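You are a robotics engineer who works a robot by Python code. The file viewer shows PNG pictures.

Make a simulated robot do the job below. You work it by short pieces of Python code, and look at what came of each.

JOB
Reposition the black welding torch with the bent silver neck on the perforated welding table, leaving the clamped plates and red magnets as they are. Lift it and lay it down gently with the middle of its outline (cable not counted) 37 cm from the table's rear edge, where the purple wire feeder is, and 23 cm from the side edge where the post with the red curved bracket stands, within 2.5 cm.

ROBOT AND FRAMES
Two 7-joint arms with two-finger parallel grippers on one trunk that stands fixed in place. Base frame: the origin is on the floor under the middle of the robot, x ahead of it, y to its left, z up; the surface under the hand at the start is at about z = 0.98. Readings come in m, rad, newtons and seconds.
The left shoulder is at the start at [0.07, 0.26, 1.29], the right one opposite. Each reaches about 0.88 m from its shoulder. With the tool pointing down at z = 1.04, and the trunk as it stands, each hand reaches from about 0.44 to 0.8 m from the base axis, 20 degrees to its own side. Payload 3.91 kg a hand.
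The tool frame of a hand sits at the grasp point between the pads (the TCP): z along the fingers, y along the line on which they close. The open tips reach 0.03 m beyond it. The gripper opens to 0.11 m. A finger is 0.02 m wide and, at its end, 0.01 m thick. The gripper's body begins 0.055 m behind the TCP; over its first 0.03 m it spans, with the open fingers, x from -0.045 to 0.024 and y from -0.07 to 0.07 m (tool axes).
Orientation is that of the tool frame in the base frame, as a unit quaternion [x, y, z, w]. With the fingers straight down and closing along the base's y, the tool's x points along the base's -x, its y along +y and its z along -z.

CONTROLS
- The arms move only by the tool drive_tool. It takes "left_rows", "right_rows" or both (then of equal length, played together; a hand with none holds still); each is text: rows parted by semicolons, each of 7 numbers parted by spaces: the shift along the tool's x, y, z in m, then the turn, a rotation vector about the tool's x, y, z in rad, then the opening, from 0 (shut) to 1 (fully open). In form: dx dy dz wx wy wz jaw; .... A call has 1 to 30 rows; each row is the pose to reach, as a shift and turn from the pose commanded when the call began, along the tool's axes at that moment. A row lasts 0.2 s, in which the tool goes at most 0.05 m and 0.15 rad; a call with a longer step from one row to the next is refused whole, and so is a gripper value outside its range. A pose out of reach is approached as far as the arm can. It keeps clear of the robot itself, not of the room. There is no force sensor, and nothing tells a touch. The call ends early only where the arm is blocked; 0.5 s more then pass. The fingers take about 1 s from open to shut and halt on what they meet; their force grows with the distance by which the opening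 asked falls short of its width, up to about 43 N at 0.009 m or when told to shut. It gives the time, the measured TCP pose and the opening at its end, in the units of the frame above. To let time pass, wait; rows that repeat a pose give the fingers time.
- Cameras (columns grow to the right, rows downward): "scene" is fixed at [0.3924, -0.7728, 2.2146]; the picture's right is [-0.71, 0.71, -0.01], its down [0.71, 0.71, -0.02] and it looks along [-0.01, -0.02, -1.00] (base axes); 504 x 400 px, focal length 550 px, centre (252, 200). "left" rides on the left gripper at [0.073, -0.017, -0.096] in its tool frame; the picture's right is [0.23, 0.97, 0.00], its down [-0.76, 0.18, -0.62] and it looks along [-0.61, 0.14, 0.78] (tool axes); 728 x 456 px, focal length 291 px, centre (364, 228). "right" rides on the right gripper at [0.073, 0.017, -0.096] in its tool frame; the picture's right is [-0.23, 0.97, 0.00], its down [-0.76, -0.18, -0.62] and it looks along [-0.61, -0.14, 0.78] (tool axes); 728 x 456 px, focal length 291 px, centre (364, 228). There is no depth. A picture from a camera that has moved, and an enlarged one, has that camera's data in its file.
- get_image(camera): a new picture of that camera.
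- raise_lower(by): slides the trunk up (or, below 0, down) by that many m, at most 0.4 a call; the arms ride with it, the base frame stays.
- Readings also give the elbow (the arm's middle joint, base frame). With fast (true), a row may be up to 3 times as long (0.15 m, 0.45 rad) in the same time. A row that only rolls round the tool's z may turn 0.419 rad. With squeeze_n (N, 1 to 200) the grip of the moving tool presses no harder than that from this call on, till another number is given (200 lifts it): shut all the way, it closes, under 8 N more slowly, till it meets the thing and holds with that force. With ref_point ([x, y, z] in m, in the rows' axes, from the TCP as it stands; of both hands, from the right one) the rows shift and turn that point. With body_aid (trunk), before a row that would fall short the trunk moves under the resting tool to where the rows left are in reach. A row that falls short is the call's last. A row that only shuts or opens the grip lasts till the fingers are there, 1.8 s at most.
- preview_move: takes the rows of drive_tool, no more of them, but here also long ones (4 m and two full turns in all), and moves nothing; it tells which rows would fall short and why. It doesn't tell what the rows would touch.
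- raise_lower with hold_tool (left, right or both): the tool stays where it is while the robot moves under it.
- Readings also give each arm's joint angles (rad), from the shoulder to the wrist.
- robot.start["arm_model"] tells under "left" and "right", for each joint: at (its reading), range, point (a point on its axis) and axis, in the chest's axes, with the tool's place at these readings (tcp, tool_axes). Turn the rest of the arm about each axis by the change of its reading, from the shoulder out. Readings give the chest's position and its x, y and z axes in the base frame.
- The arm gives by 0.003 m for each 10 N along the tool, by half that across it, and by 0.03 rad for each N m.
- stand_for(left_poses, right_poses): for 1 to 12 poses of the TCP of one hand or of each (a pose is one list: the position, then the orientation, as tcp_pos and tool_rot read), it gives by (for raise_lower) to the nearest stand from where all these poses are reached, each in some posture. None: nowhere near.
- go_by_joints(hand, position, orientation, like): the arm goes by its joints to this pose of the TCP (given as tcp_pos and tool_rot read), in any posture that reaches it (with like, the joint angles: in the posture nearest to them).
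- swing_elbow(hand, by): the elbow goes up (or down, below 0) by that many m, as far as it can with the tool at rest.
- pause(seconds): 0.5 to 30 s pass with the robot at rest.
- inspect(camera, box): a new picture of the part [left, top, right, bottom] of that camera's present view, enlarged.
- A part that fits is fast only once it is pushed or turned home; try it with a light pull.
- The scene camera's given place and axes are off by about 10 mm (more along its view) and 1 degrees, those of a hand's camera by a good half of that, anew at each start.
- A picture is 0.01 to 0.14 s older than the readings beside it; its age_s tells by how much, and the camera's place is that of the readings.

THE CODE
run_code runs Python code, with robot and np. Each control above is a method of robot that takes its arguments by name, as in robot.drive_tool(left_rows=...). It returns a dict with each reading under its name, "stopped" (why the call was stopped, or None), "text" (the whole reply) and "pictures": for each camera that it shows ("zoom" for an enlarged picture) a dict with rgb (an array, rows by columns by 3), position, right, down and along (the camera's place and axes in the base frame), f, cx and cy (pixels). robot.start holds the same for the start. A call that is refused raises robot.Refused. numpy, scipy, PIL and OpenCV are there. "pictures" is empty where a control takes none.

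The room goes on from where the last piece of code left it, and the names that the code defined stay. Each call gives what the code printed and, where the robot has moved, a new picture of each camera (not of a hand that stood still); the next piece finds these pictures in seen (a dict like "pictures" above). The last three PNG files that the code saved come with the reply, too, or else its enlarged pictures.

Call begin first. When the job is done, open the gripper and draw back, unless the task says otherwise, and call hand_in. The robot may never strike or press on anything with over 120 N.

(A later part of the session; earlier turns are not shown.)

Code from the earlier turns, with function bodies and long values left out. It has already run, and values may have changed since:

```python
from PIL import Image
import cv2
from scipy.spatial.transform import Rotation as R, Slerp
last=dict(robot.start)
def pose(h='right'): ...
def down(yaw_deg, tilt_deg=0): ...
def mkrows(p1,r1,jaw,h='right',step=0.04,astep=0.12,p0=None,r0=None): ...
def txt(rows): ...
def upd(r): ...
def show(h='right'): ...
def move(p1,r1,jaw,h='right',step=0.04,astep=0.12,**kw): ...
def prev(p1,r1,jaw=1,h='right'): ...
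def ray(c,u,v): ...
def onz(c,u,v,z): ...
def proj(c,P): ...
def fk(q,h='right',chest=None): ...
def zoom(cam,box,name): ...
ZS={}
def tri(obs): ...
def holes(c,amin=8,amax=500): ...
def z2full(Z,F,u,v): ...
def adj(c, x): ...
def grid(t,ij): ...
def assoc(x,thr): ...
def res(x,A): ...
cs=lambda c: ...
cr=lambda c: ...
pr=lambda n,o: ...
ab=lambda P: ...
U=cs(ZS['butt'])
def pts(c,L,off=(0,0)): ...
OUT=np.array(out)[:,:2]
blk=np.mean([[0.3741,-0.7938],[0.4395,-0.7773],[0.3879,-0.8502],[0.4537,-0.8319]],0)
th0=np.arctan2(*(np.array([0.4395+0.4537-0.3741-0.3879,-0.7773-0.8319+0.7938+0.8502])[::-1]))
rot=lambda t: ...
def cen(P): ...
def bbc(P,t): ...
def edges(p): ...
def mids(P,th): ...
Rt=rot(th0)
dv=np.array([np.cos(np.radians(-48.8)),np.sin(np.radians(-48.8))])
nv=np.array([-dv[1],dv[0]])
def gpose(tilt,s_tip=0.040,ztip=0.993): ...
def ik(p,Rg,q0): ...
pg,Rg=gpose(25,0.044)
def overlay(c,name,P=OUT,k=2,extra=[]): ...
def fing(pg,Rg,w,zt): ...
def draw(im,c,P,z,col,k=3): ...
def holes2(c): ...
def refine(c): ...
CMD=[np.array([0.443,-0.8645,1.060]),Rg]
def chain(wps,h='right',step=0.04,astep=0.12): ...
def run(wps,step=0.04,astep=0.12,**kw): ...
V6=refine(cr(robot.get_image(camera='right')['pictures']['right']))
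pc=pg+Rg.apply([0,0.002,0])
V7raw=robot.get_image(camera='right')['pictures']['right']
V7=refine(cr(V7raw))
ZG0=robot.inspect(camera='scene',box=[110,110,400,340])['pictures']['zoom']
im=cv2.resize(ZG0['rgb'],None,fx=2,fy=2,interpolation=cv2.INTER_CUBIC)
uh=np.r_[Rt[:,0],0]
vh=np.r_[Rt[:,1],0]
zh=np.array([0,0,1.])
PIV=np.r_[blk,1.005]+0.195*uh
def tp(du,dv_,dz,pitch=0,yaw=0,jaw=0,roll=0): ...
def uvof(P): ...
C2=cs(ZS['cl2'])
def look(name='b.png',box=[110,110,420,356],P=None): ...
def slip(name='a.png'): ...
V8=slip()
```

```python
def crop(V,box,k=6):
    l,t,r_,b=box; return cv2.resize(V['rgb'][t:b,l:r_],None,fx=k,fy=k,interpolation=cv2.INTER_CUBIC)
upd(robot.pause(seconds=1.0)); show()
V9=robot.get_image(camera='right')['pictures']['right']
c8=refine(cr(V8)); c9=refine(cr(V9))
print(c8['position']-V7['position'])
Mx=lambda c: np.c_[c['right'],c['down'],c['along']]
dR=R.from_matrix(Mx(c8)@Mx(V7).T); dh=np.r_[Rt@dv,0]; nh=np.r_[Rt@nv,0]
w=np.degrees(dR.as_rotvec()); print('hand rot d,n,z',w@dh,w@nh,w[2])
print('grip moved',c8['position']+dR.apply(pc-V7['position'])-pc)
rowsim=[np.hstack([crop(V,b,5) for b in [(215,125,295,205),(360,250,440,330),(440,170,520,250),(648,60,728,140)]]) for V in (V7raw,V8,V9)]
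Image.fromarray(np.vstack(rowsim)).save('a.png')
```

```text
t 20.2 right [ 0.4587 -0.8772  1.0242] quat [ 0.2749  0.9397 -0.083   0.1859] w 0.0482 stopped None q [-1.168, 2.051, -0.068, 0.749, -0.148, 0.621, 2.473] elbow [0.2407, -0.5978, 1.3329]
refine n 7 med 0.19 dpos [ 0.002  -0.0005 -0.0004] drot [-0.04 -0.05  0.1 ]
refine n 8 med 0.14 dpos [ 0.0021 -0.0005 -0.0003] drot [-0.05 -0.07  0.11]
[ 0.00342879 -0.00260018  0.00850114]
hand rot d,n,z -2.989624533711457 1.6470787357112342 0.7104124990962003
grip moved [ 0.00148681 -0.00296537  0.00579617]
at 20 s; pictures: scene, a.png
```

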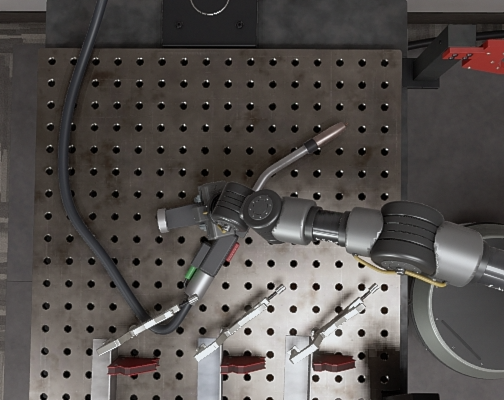

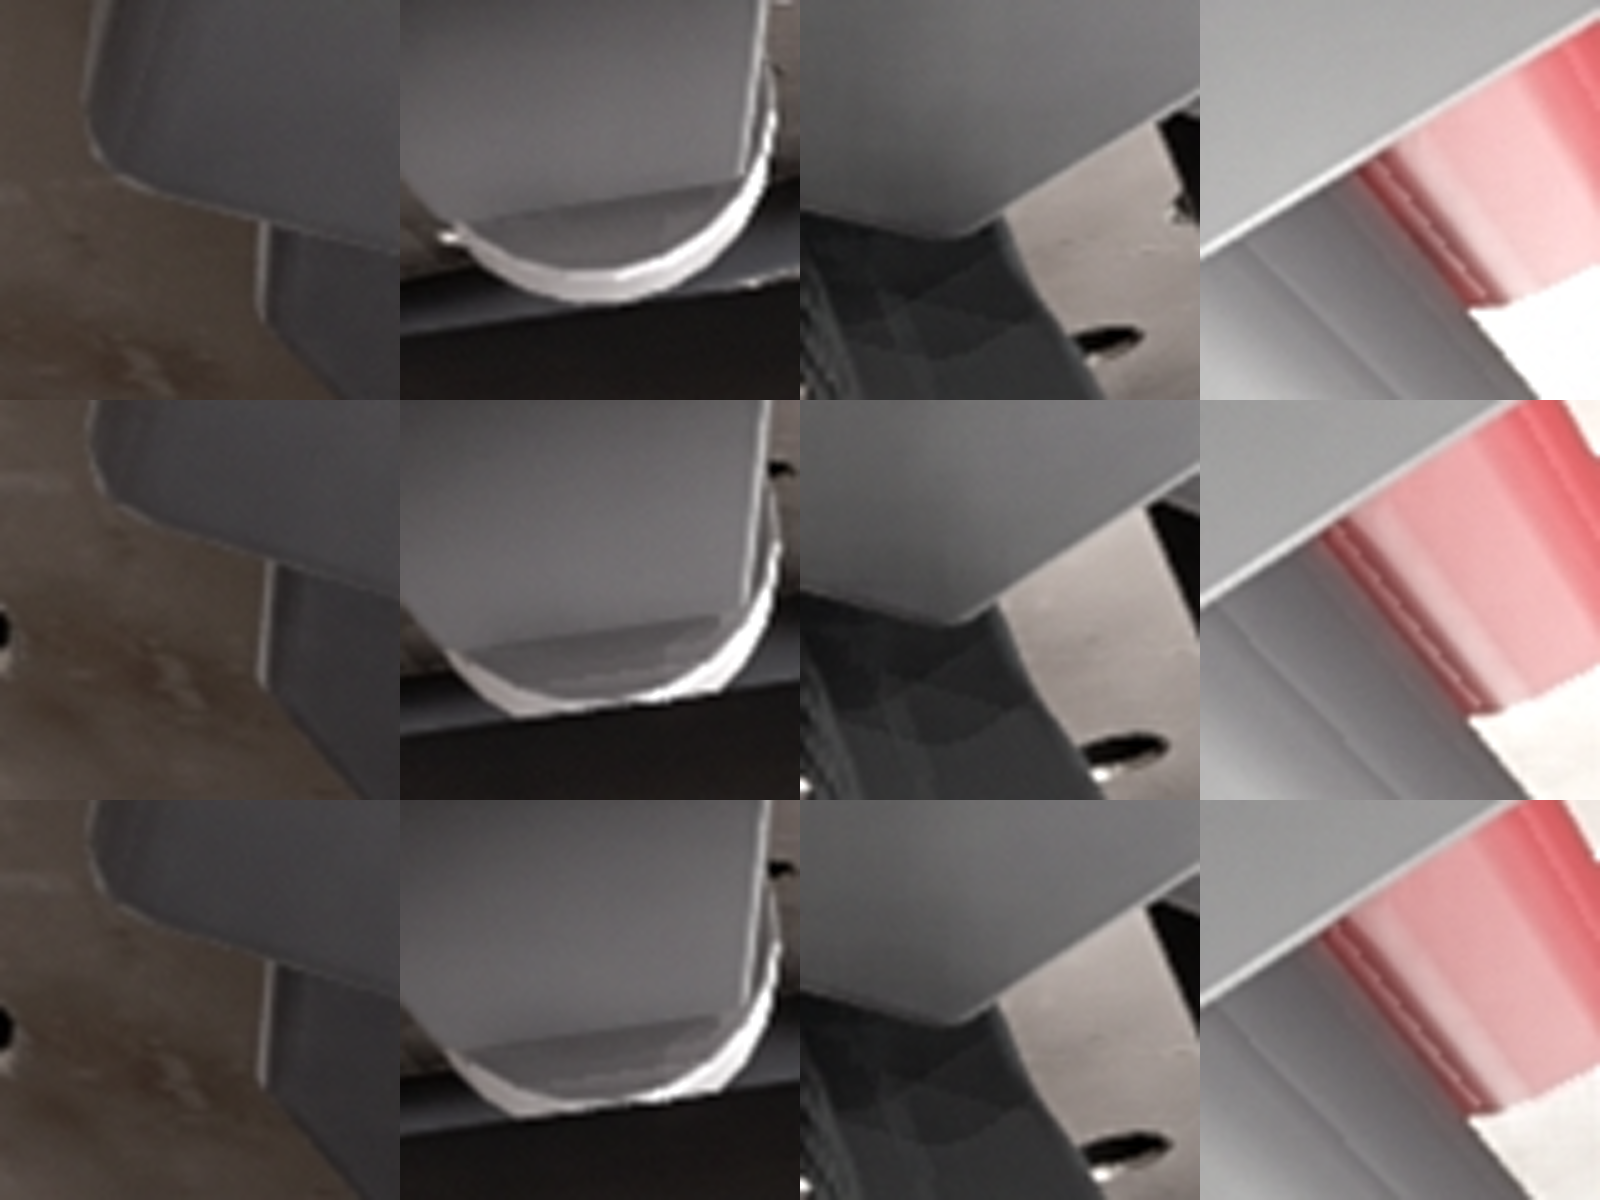

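```python
r=run([tp(-0.002,0,0.001,2.6),tp(-0.001,0,0.0005,1.7),tp(0,0,0,0.8),tp(0,0,0,0),tp(0,0,0,0)])
slip('a.png')
r=run([(pc,Rg,0.42),(pc,Rg,0.5),(pc,Rg,0.58),(pc,Rg,0.58)])
r=run([(pc-Rg.apply([0,0,0.045]),Rg,0.58)],step=0.009)
V10=refine(cr(robot.get_image(camera='right')['pictures']['right']))
r=run([(pc-Rg.apply([0,0,0.10]),Rg,0.58)],step=0.02)
look(P=OUT)
```

```text
t 21.3 right [ 0.4592 -0.8752  1.0182] quat [ 0.287   0.9339 -0.065   0.203 ] w 0.0482 stopped None q [-1.187, 2.025, -0.021, 0.749, -0.126, 0.609, 2.492] elbow [0.2343, -0.605, 1.3251]
err [-0.0006 -0.003  -0.002 ] [-0.01  0.48 -0.28] chest [-0.0, -0.0013, 1.2986]
t 23.1 right [ 0.4597 -0.8732  1.0181] quat [ 0.285   0.9339 -0.062   0.207 ] w 0.0641 stopped None q [-1.175, 2.021, -0.033, 0.763, -0.113, 0.604, 2.494] elbow [0.2311, -0.6004, 1.3292]
err [-0.0001 -0.001  -0.0021] [ 0.13 -0.03  0.03] chest [-0.0002, -0.0005, 1.2959]
t 24.8 right [ 0.4417 -0.8626  1.0607] quat [ 0.285   0.9339 -0.062   0.207 ] w 0.0641 stopped None q [-0.82, 2.047, -0.305, 0.967, -0.162, 0.555, 2.466] elbow [0.21, -0.6002, 1.3812]
err [-0.0023 -0.001  -0.0003] [ 0.13 -0.03  0.03] chest [-0.0008, -0.0003, 1.2916]
refine n 19 med 0.21 dpos [0.0016 0.0008 0.0012] drot [ 0.06 -0.31  0.13]
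t 25.8 right [ 0.4241 -0.8497  1.11  ] quat [ 0.285   0.9339 -0.062   0.207 ] w 0.0641 stopped None q [-0.532, 2.093, -0.476, 1.115, -0.255, 0.541, 2.41] elbow [0.1844, -0.5952, 1.4239]
err [-0.0006 -0.0011 -0.0008] [ 0.13 -0.03  0.03] chest [-0.0007, -0.0003, 1.2916]
at 26 s; pictures: scene, right, a.png, b.png
```

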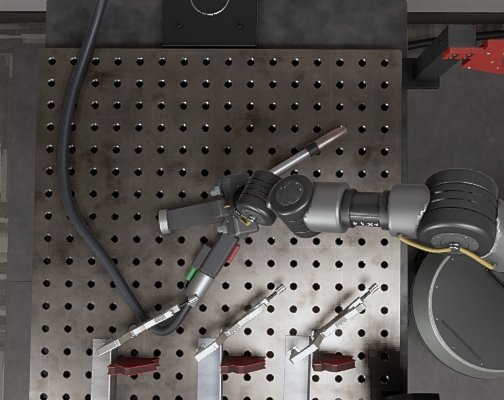

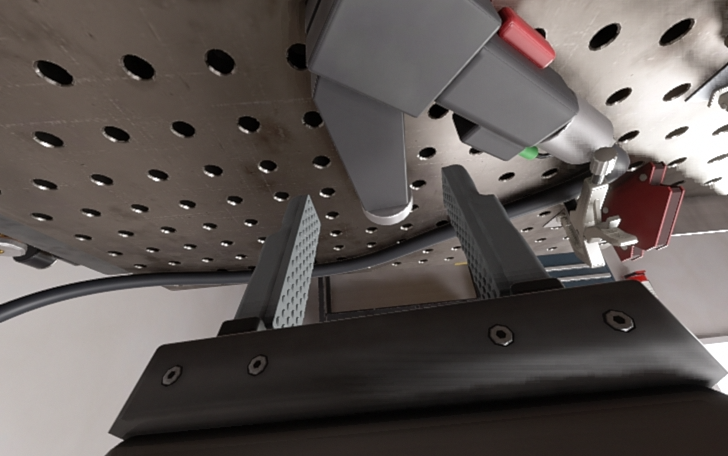

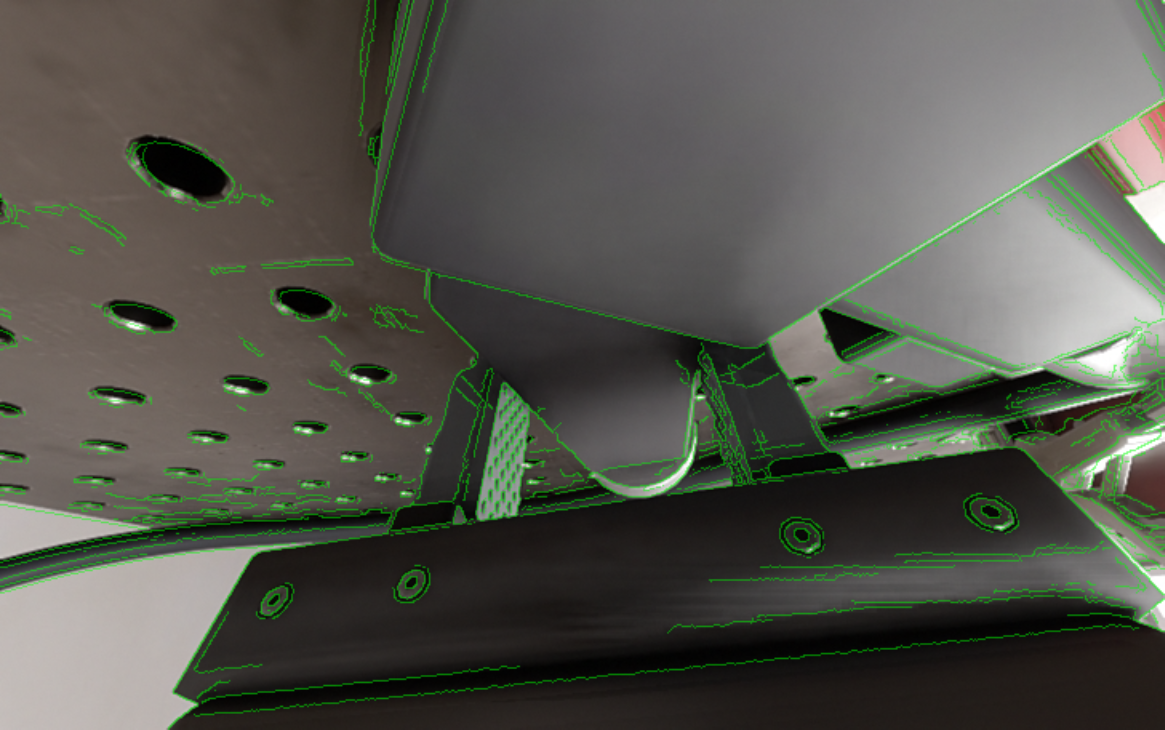

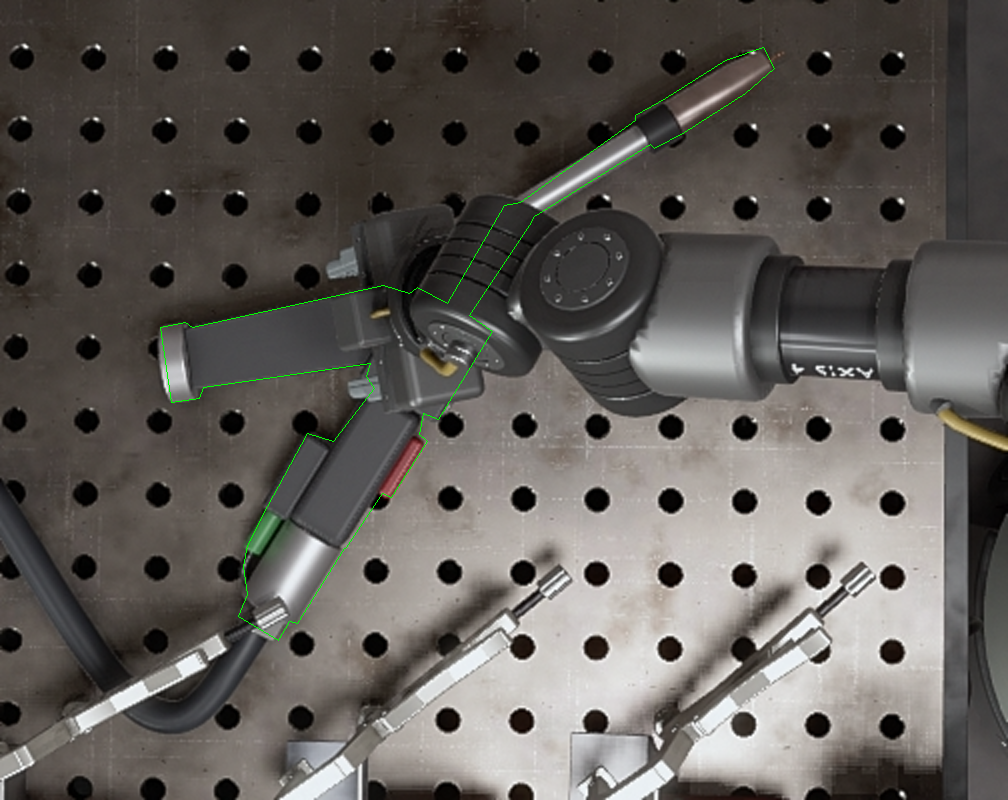

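```python
RA=down(np.degrees(th0),0)
def tw(u,v,z): return np.r_[blk+Rt@np.array([u,v]),z]
wps=[(tw(0.025,-0.02,1.14),down(-10,-12),0.62),(tw(0.025,0,1.12),RA,0.62)]
print(robot.preview_move(right_rows=txt(chain(wps+[(tw(0.025,0,1.054),RA,0.62),(tw(0.046,0,1.044),RA,0.62)])))['text'])
r=run(wps,step=0.025,astep=0.1)
V11raw=robot.get_image(camera='right')['pictures']['right']; V11=refine(cr(V11raw))
def box(u0,u1,v0,v1,z): return np.array([tw(u0,v0,z),tw(u1,v0,z),tw(u1,v1,z),tw(u0,v1,z)])
overlay(V11,'a.png',extra=[(box(-.034,.034,-.0285,.0285,1.0315),(255,0,255)),(box(.036,.139,-.02,.02,1.025),(255,255,0)),(box(.049,.095,.02,.029,1.011),(0,255,255))])
```

```text
right hand would fall short: row 12 (row 12: joint 1 at its end (1 is at the shoulder); short by 0.011 m and 0.0 rad; another posture of the arm reaches the last pose; with body_aid the robot looks for a place from which the rows are in reach)
t 28.4 right [ 0.4373 -0.8076  1.1198] quat [-0.131   0.9914  0.002  -0.002 ] w 0.0682 stopped None q [-0.949, 2.262, -0.506, 0.78, 0.0, 1.175, 1.901] elbow [0.2736, -0.5598, 1.3998]
err [-0.0007 -0.0007 -0.0002] [0.2  0.26 0.21] chest [-0.0005, -0.0002, 1.2916]
refine n 35 med 0.16 dpos [ 0.0018  0.0011 -0.0001] drot [ 0.02 -0.    0.  ]
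at 28 s; pictures: scene, right, a.png
```

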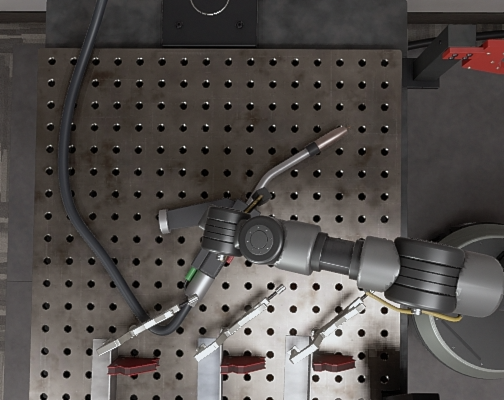

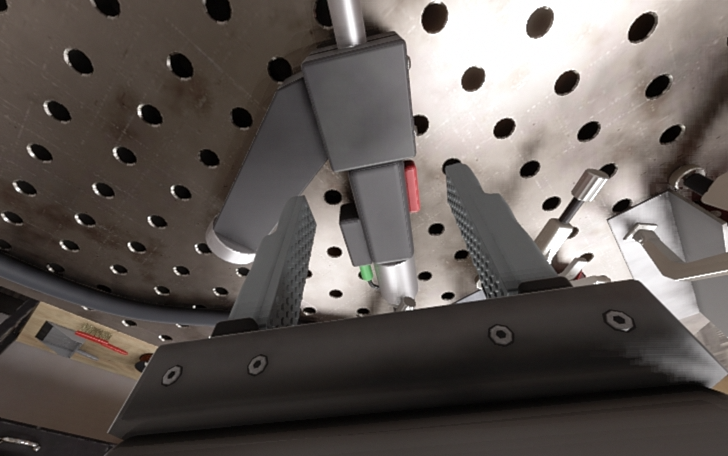

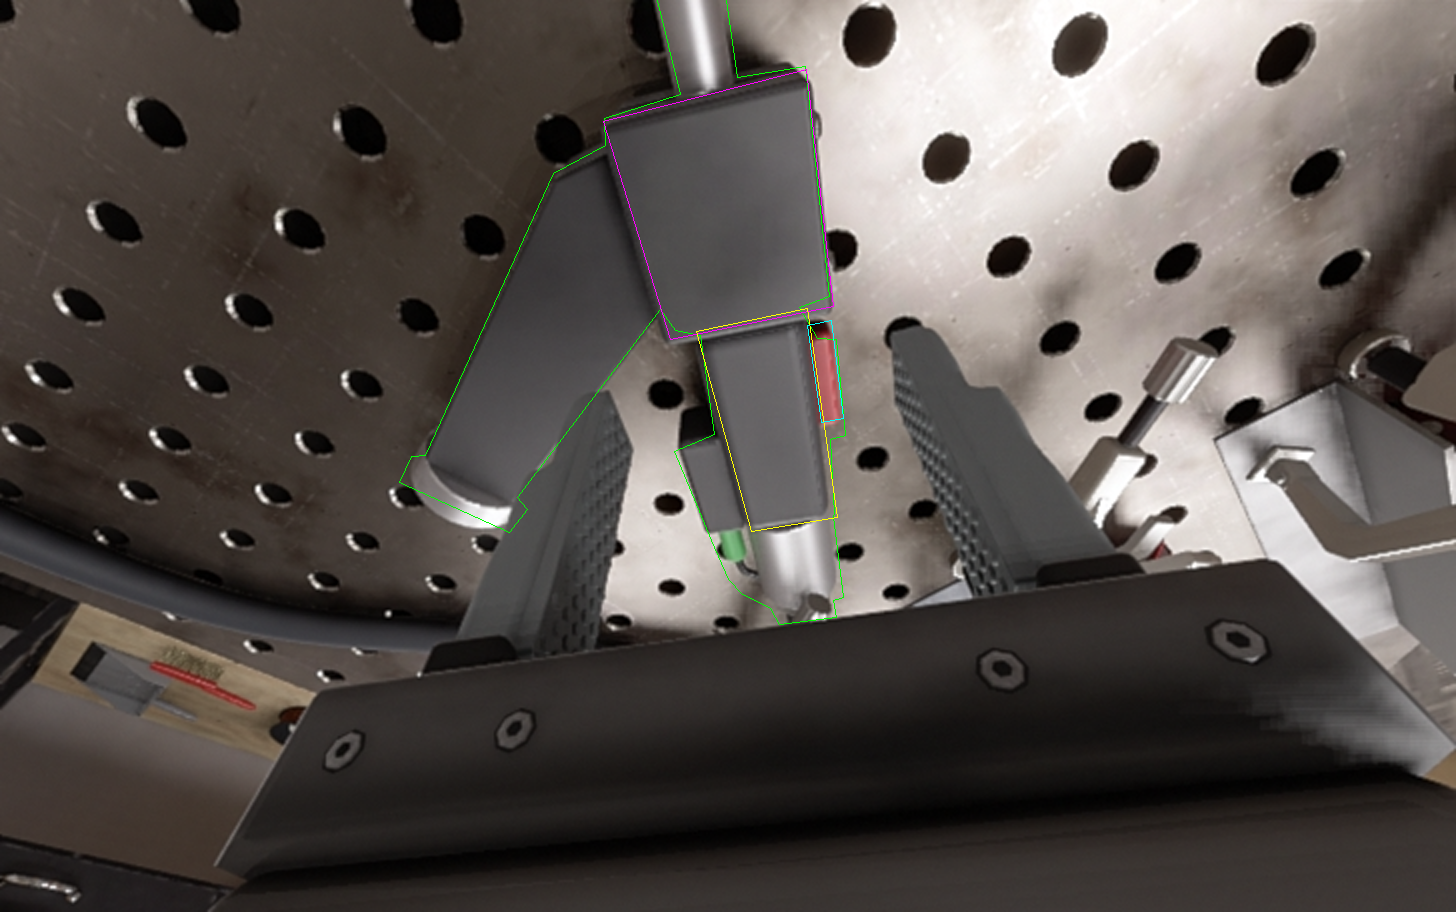

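```python
ZA=zoom('right',[260,20,460,220],'b.png')
r=upd(robot.raise_lower(by=-0.07,hold_tool='both')); print(r['text'])
V12raw=robot.get_image(camera='right')['pictures']['right']; V12=refine(cr(V12raw))
print(V12['position']-V11['position'])
print(robot.preview_move(right_rows=txt(chain([(tw(0.025,0,1.054),RA,0.62),(tw(0.046,0,1.044),RA,0.62),(tw(-0.02,0.05,1.11),RA,0.62),(tw(-0.04,0.10,1.05),RA,0.62)])))['text'])
```

```text
time: 30.2
left_tcp_pos: [0.3853, -0.0424, 1.325]
left_tool_rot: [0.0, 1.0, 0.0, -0.001]
left_width: 0.1099
left_joint angles: [2.705, -0.113, -1.908, 1.506, -1.119, 1.154, -3.012]
left_elbow: [0.2393, 0.186, 1.5561]
right_tcp_pos: [0.4381, -0.8088, 1.1201]
right_tool_rot: [-0.13, 0.991, 0.002, -0.002]
right_width: 0.0682
right_joint angles: [-0.852, 2.297, -0.606, 0.719, 0.086, 1.307, 1.969]
right_elbow: [0.2664, -0.5529, 1.3585]
trunk travel left (down, up): [-0.73, 0.21]
chest position: [-0.0002, 0.0001, 1.2255]
chest axes: [[1.0, 0.0, -0.0002], [0.0, 1.0, 0.0003], [0.0002, -0.0003, 1.0]]
refine n 36 med 0.15 dpos [0.0024 0.0008 0.0007] drot [ 0.07 -0.07 -0.03]
[-0.00056317 -0.00056747  0.00037717]
every row is in reach
at 30 s; pictures: scene, b.png
```

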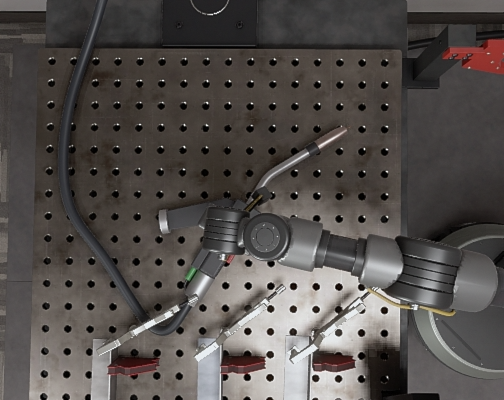

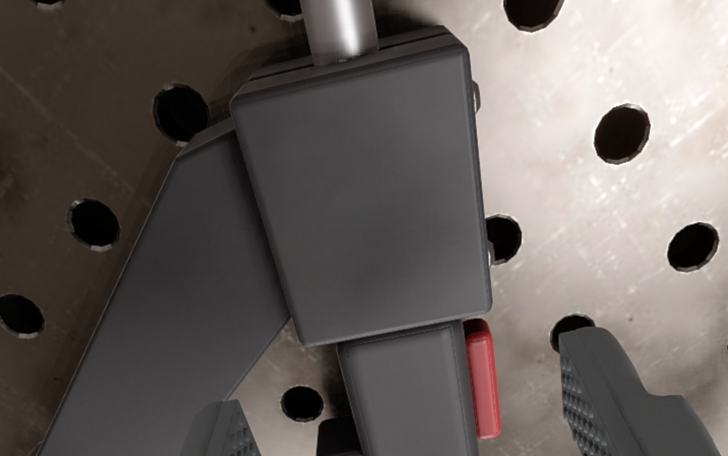

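```python
def toolpose(cref,craw):
    # tool pose implied by the hole-refined camera
    c0=cr(craw); p,rr=pose(); dR=R.from_matrix(Mx(cref)@Mx(c0).T)
    return cref['position']+dR.apply(p-c0['position']), dR*rr
def where():
    raw=robot.get_image(camera='right')['pictures']['right']; c=refine(cr(raw)); p,rr=toolpose(c,raw)
    print('true tcp',p.round(4),'uv',((p[:2]-blk)@Rt).round(4),'vs cmd',(p-CMD[0]).round(4),'rot u,v,z',(np.degrees((rr*CMD[1].inv()).as_rotvec())@np.c_[uh,vh,zh]).round(2))
    return raw,c,p,rr
_=where()
r=run([(tw(0.026,0,1.062),RA,0.62)],step=0.012)
raw,c,p,rr=where()
Z=zoom('right',[240,110,520,286],'a.png')
```

```text
refine n 35 med 0.16 dpos [0.0022 0.0005 0.0006] drot [ 0.02 -0.03 -0.01]
true tcp [ 0.4403 -0.8083  1.1207] uv [ 0.0268 -0.002 ] vs cmd [ 0.0023 -0.0014  0.0007] rot u,v,z [0.23 0.22 0.08]
t 31.7 right [ 0.4381 -0.808   1.0618] quat [-0.1301  0.9915  0.002  -0.002 ] w 0.0682 stopped None q [-0.941, 2.269, -0.543, 0.773, 0.077, 1.19, 1.965] elbow [0.2727, -0.56, 1.3358]
err [-0.0008 -0.0014 -0.0002] [0.2  0.26 0.09] chest [-0.0002, 0.0, 1.2255]
refine n 19 med 0.27 dpos [-0.0002  0.0009  0.0008] drot [-0.04 -0.01 -0.19]
true tcp [ 0.438  -0.8071  1.0626] uv [ 0.025  -0.0002] vs cmd [-0.001  -0.0005  0.0006] rot u,v,z [0.13 0.18 0.23]
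at 32 s; pictures: scene, right, a.png
```

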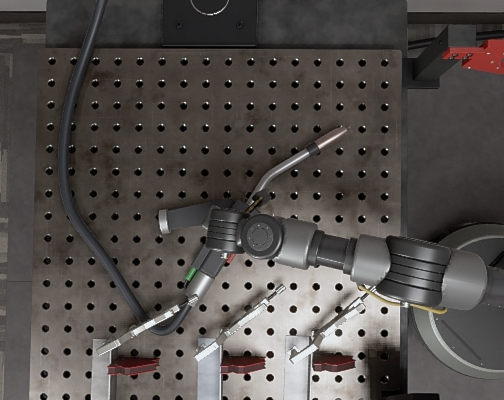

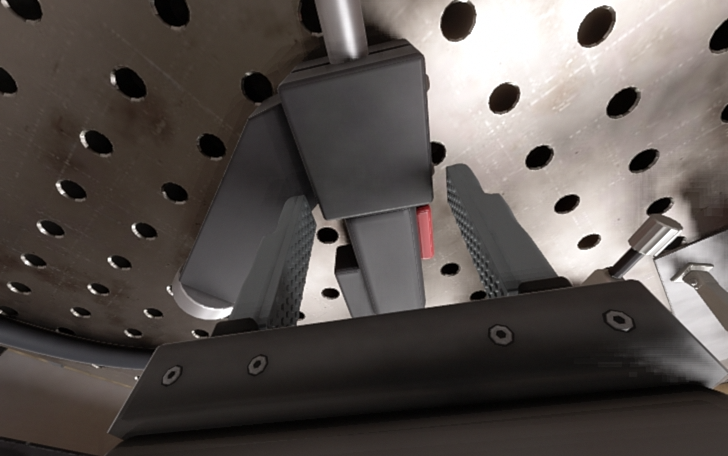

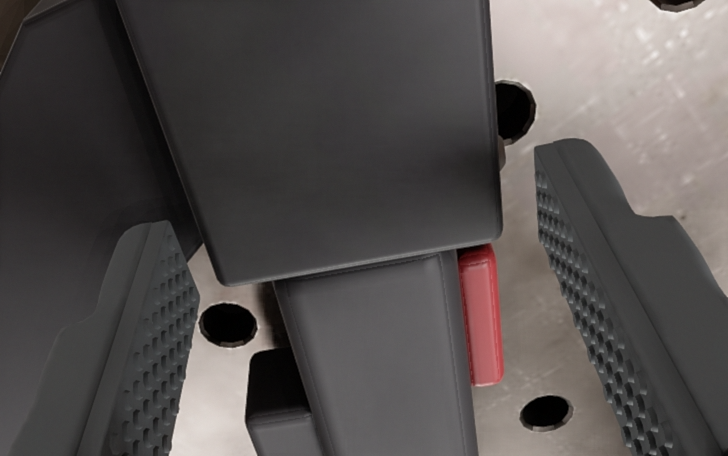

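```python
pA=tw(0.0265,0,1.0525)
r=run([(pA,RA,0.62),(pA,RA,0.62)],step=0.004)
_=where()
r=run([(pA,RA,0.58),(pA,RA,0.54),(pA,RA,0.50),(pA,RA,0.46),(pA,RA,0.0),(pA,RA,0.0)])
V7raw,cA,pA_true,rA_true=where()
ZA0=zoom('right',[240,110,520,286],'a.png')
look(P=OUT)
```

```text
t 32.7 right [ 0.4393 -0.8077  1.0522] quat [-0.1301  0.9915  0.002  -0.002 ] w 0.0682 stopped None q [-0.963, 2.26, -0.525, 0.766, 0.077, 1.18, 1.965] elbow [0.2722, -0.5615, 1.3314]
err [-0.0001 -0.0012 -0.0003] [0.2  0.26 0.09] chest [-0.0002, 0.0001, 1.2254]
refine n 18 med 0.29 dpos [0.0008 0.0011 0.0009] drot [-0.03  0.01 -0.05]
true tcp [ 0.4402 -0.8066  1.0531] uv [ 0.0272 -0.0003] vs cmd [ 0.0007 -0.0001  0.0006] rot u,v,z [0.23 0.18 0.14]
t 34.5 right [ 0.4388 -0.8074  1.052 ] quat [-0.128   0.9918  0.002  -0.003 ] w 0.0601 stopped None q [-0.963, 2.26, -0.525, 0.768, 0.073, 1.178, 1.967] elbow [0.2722, -0.5615, 1.3314]
err [-0.0006 -0.0009 -0.0005] [ 0.18  0.37 -0.15] chest [-0.0005, 0.0003, 1.2254]
refine n 19 med 0.29 dpos [ 0.0014 -0.0003  0.0004] drot [-0.    0.04 -0.18]
true tcp [ 0.4401 -0.8076  1.0524] uv [ 0.0269 -0.0012] vs cmd [ 0.0007 -0.0011 -0.0001] rot u,v,z [0.19 0.33 0.02]
at 35 s; pictures: scene, right, a.png, b.png
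```

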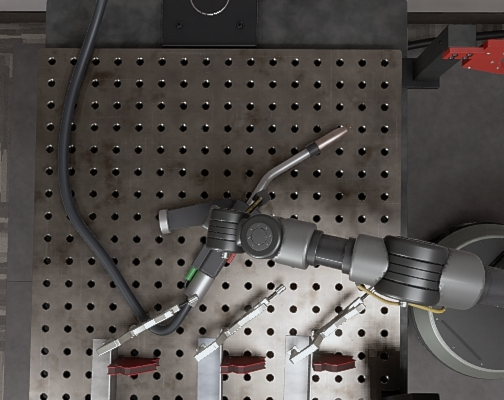

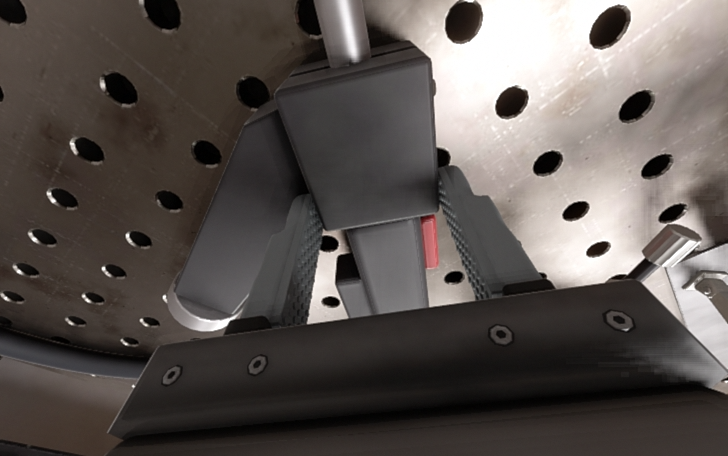

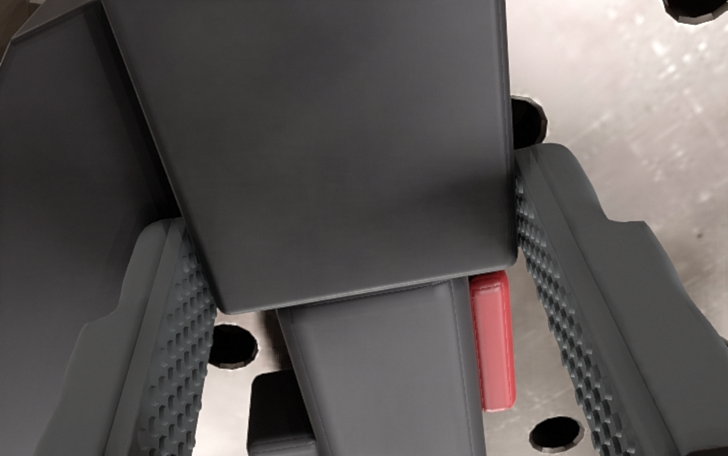

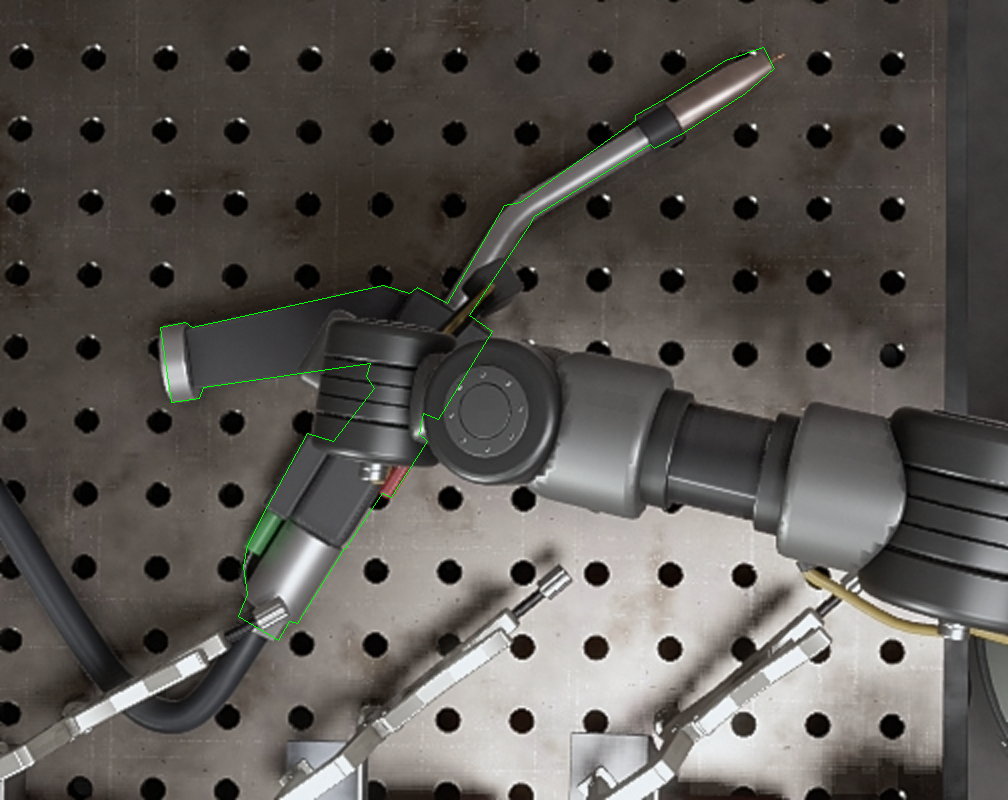

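```python
def tp(du,dv_,dz,pitch=0,yaw=0,jaw=0,roll=0):
    Q=R.from_rotvec(zh*np.radians(yaw))*R.from_rotvec(vh*np.radians(pitch))*R.from_rotvec(uh*np.radians(roll))
    return (PIV+Q.apply(pA-PIV)+du*uh+dv_*vh+dz*zh, Q*RA, jaw)
r=run([tp(0,0,0,0.8),tp(-0.001,0,0.0005,1.6),tp(-0.002,0,0.001,2.4),tp(-0.003,0,0.001,3.2)])
_=where(); V8=slip(); look()
```

```text
t 35.8 right [ 0.4391 -0.8105  1.0553] quat [-0.129   0.9913  0.002  -0.027 ] w 0.0598 stopped None q [-0.998, 2.276, -0.529, 0.721, 0.061, 1.234, 1.965] elbow [0.2811, -0.5603, 1.3264]
err [-0.0002 -0.004  -0.0075] [ 0.65  0.01 -0.04] chest [0.0021, -0.0037, 1.2254]
refine n 20 med 0.32 dpos [ 0.0008 -0.0001  0.0008] drot [-0.09 -0.11 -0.13]
true tcp [ 0.4401 -0.8108  1.0561] uv [ 0.026  -0.0044] vs cmd [ 0.0007 -0.0043 -0.0067] rot u,v,z [ 0.45 -0.21  0.01]
at 36 s; pictures: scene, right, left, a.png, b.png
```

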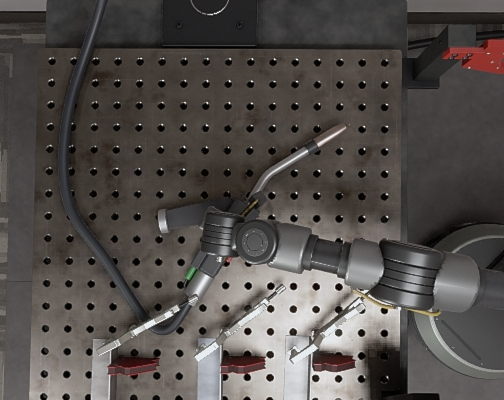

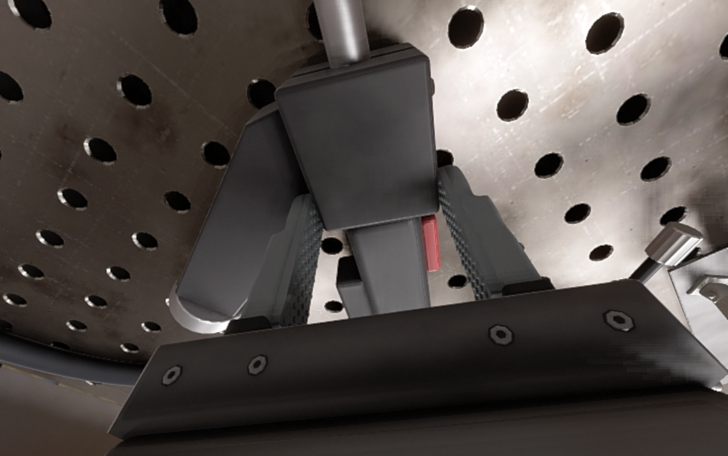

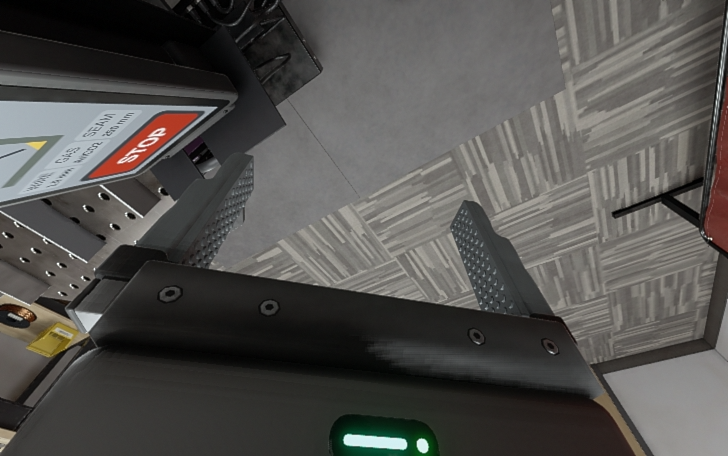

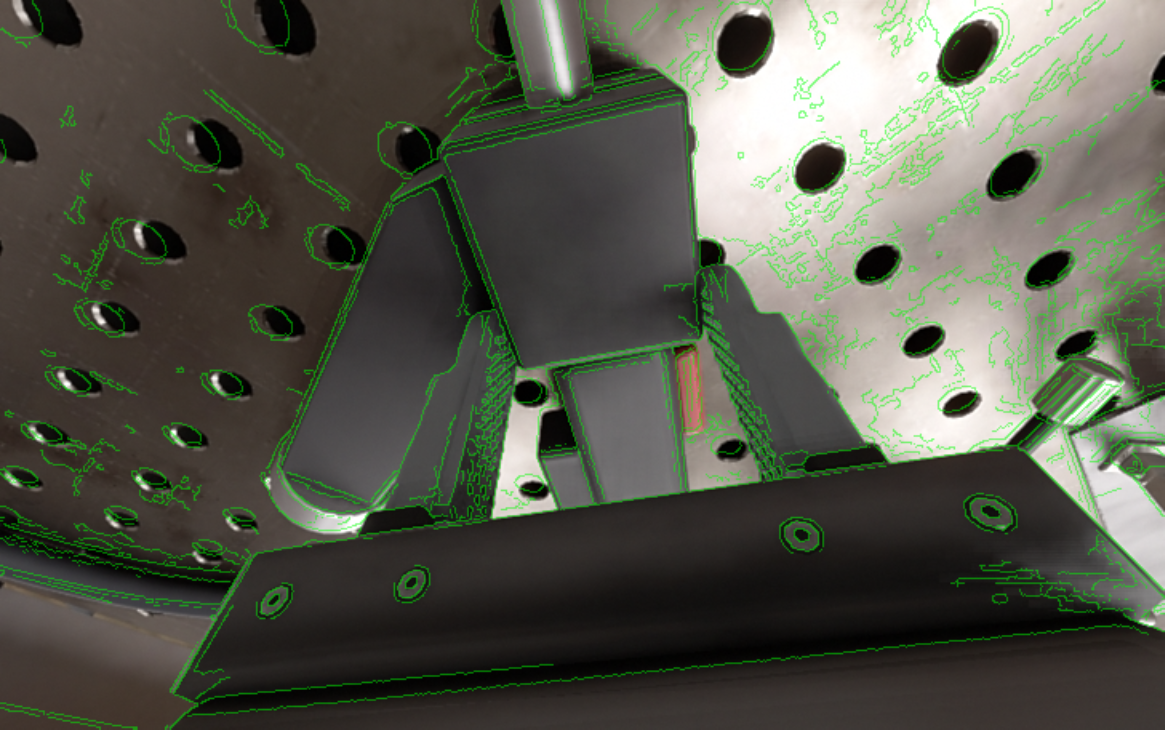

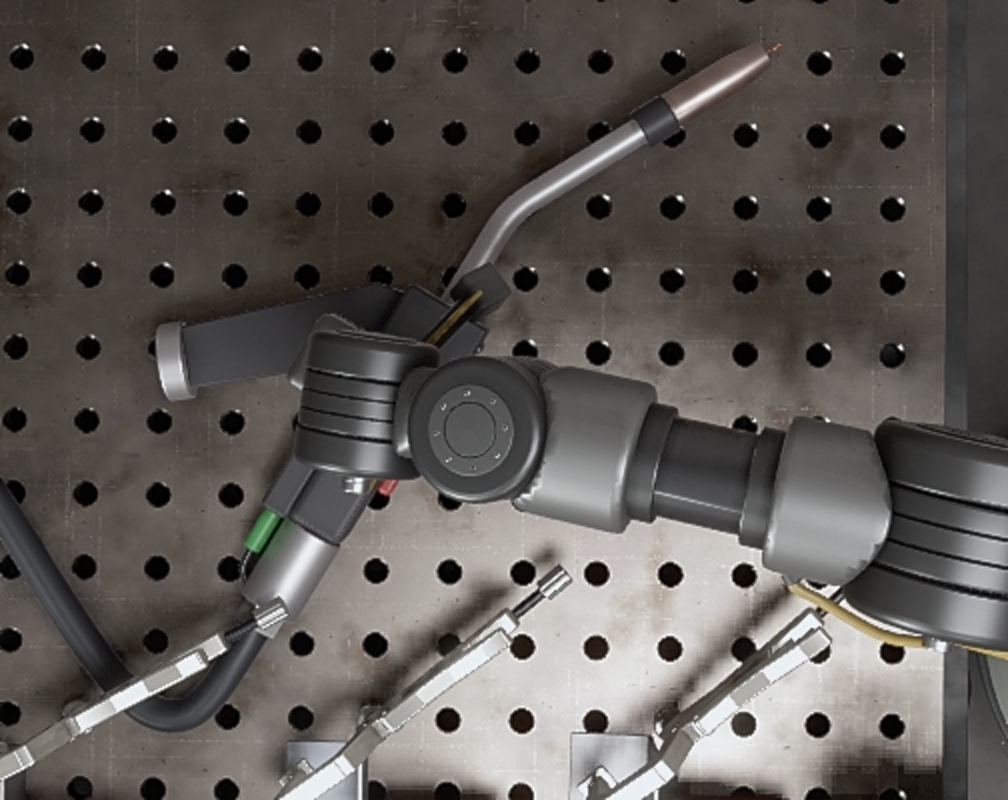

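```python
r=run([tp(-0.004,0.001,0.003,3.2),tp(-0.005,0.002,0.005,3.0)])
_=where(); V8=slip('c.png')
r=run([tp(-0.022,0.010,0.0055,3.0)],step=0.004)
_=where(); V8=slip(); look()
```

```text
t 36.7 right [ 0.4381 -0.8104  1.0584] quat [-0.126   0.9916  0.     -0.029 ] w 0.0598 stopped None q [-0.972, 2.288, -0.552, 0.757, 0.056, 1.218, 1.965] elbow [0.2804, -0.5568, 1.3327]
err [ 0.0014 -0.0052 -0.0079] [ 0.33  0.39 -0.39] chest [0.0016, -0.0034, 1.2255]
refine n 21 med 0.31 dpos [ 0.0015  0.0007 -0.0004] drot [-0.06 -0.08 -0.02]
true tcp [ 0.4397 -0.8099  1.0581] uv [ 0.0259 -0.0033] vs cmd [ 0.003  -0.0047 -0.0082] rot u,v,z [ 0.33  0.26 -0.42]
t 38.7 right [ 0.4181 -0.8043  1.0651] quat [-0.131  0.991 -0.001 -0.026] w 0.0 stopped None q [-0.88, 2.304, -0.628, 0.88, 0.052, 1.155, 1.927] elbow [0.2687, -0.552, 1.3544]
err [-0.0001 -0.0025 -0.0017] [0.28 0.04 0.2 ] chest [0.0006, -0.0008, 1.2256]
refine n 24 med 0.25 dpos [ 0.0013  0.0001 -0.0006] drot [-0.03 -0.01 -0.09]
true tcp [ 0.4195 -0.8043  1.0646] uv [0.0078 0.0073] vs cmd [ 0.0012 -0.0025 -0.0022] rot u,v,z [ 0.21 -0.05  0.27]
at 39 s; pictures: scene, right, left, c.png, a.png, b.png
```

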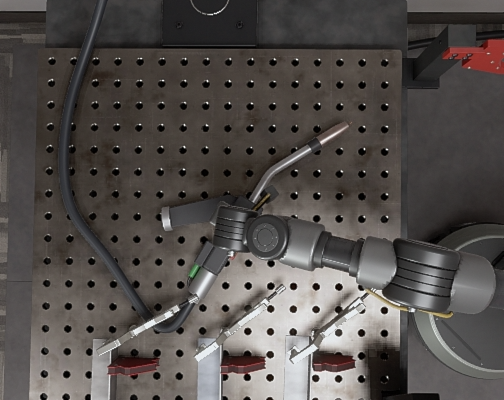

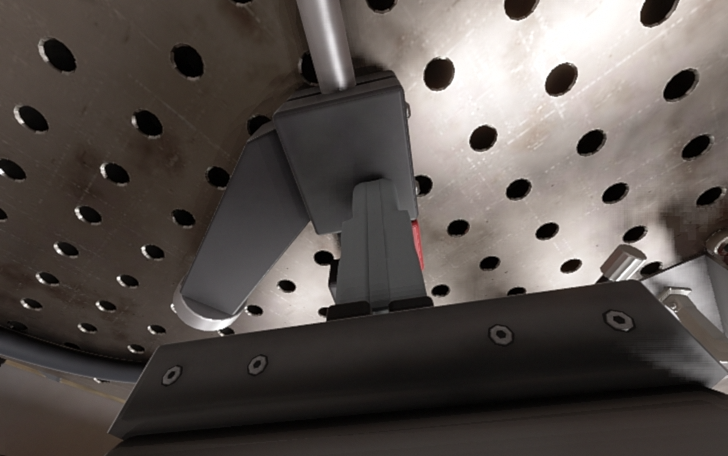

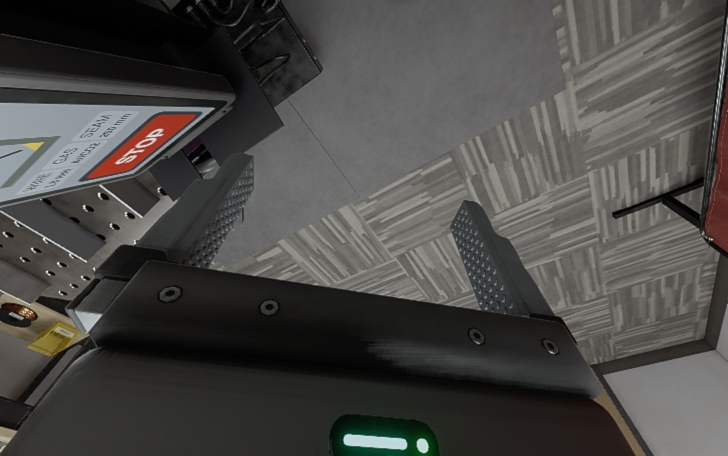

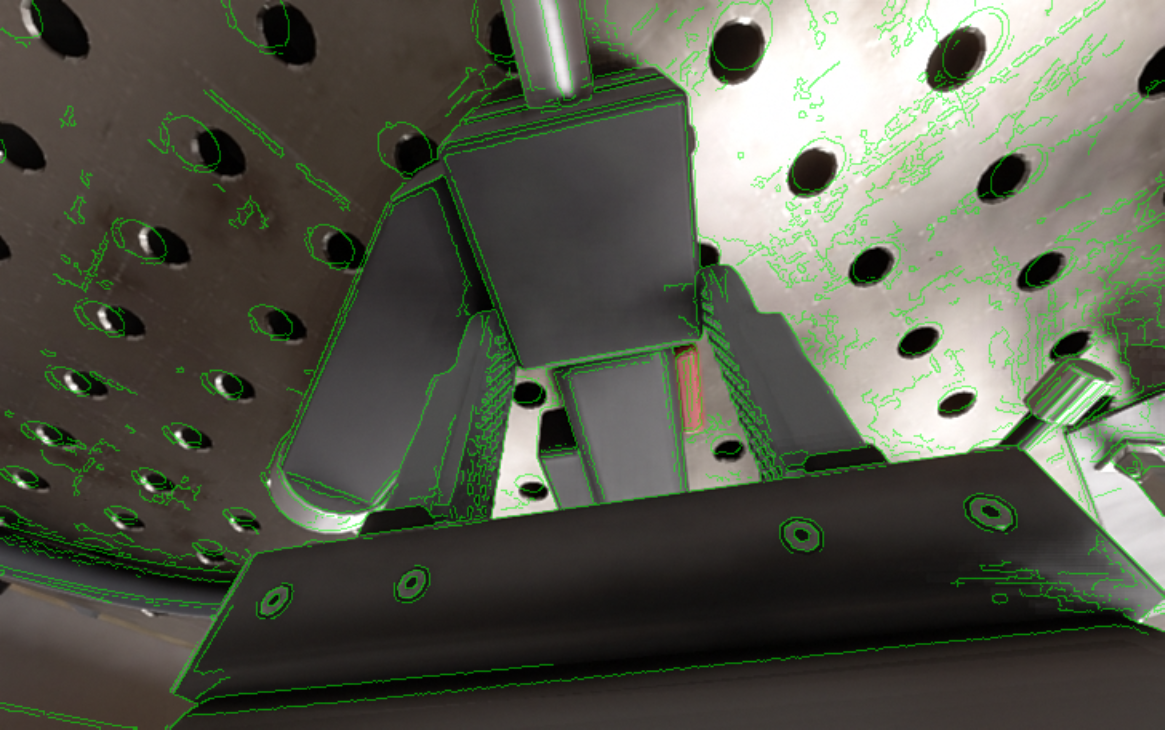

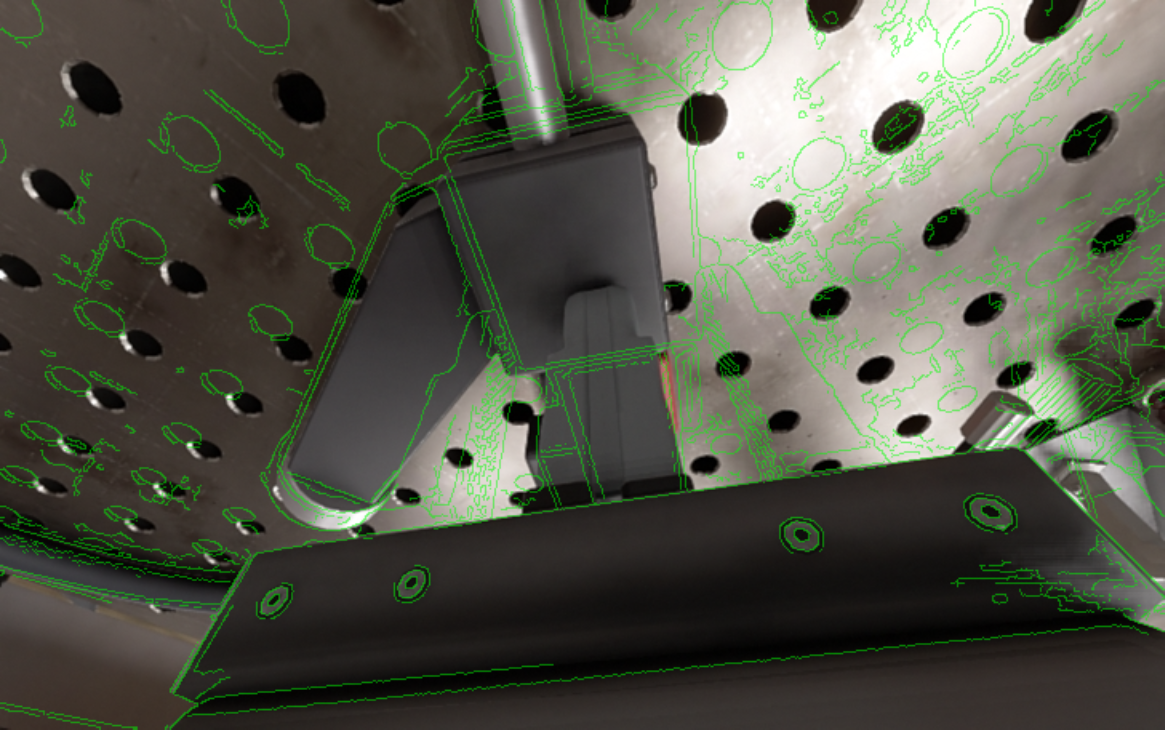

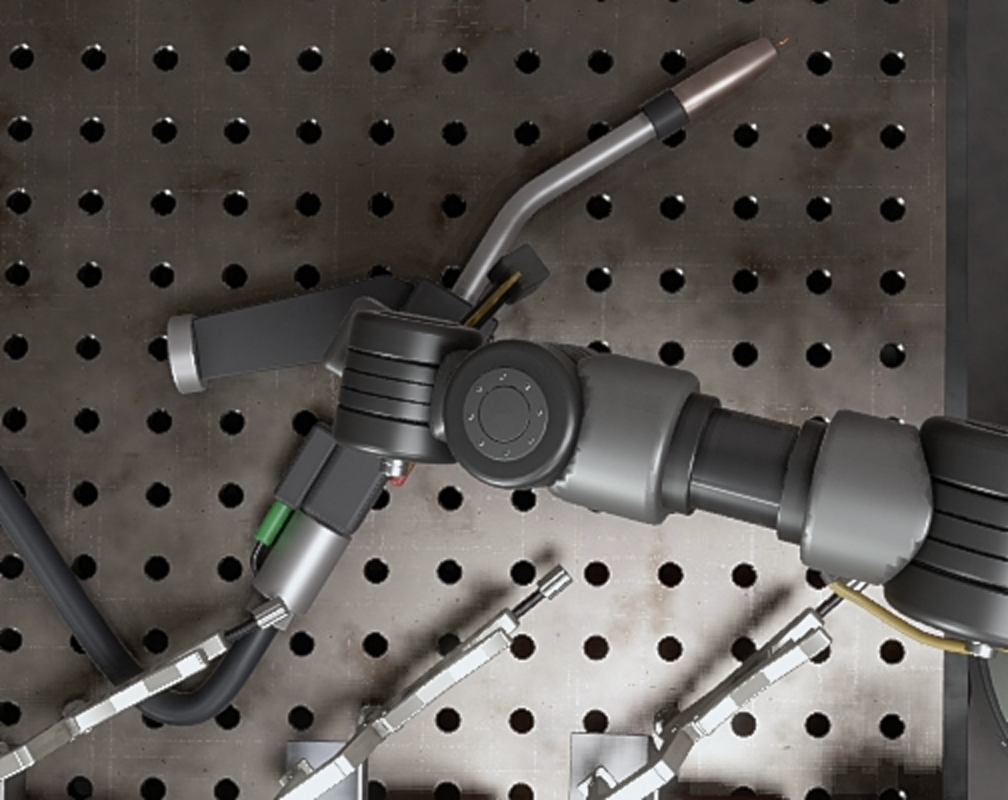

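```python
r=run([(tw(0.01,0,1.12),RA,0.0)],step=0.015)
r=run([(tw(0.01,0,1.12),RA,0.3),(tw(0.01,0,1.12),RA,0.62),(tw(0.01,0,1.12),RA,0.62)])
raw,c13,p,rr=where()
Z13=robot.inspect(camera='right',box=[240,30,480,270])['pictures']['zoom']; Image.fromarray(Z13['rgb']).save('a.png')
def zc(Z,cref):
    d=dict(cref); d.update(f=Z['f'],cx=Z['cx'],cy=Z['cy'],rgb=Z['rgb']); return d
Z13=zc(Z13,c13)
ZT=robot.inspect(camera='scene',box=[270,110,375,193])['pictures']['zoom']; ZB=robot.inspect(camera='scene',box=[120,250,246,350])['pictures']['zoom']; ZF=robot.inspect(camera='scene',box=[150,180,276,280])['pictures']['zoom']
Image.fromarray(np.hstack([ZT['rgb'],ZF['rgb'],ZB['rgb']])).save('b.png')
```

```text
t 40.1 right [ 0.4226 -0.8126  1.1196] quat [-0.132   0.9912  0.      0.    ] w 0.0 stopped None q [-0.803, 2.295, -0.635, 0.778, 0.038, 1.271, 1.904] elbow [0.2562, -0.5569, 1.3696]
err [-0.0009 -0.0019 -0.0004] [0.   0.   0.32] chest [0.0007, -0.0012, 1.2255]
t 41.7 right [ 0.4228 -0.8127  1.1197] quat [-0.132   0.9912  0.001   0.    ] w 0.0681 stopped None q [-0.805, 2.293, -0.634, 0.775, 0.038, 1.274, 1.904] elbow [0.26, -0.5564, 1.3675]
err [-0.0007 -0.002  -0.0003] [0.11 0.01 0.32] chest [0.0008, -0.0012, 1.2255]
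refine n 32 med 0.14 dpos [ 0.0007  0.001  -0.0002] drot [ 0.02 -0.04 -0.05]
true tcp [ 0.4235 -0.8117  1.1194] uv [ 0.0098 -0.001 ] vs cmd [ 0.     -0.001  -0.0006] rot u,v,z [0.06 0.02 0.33]
at 42 s; pictures: scene, right, a.png, b.png
```

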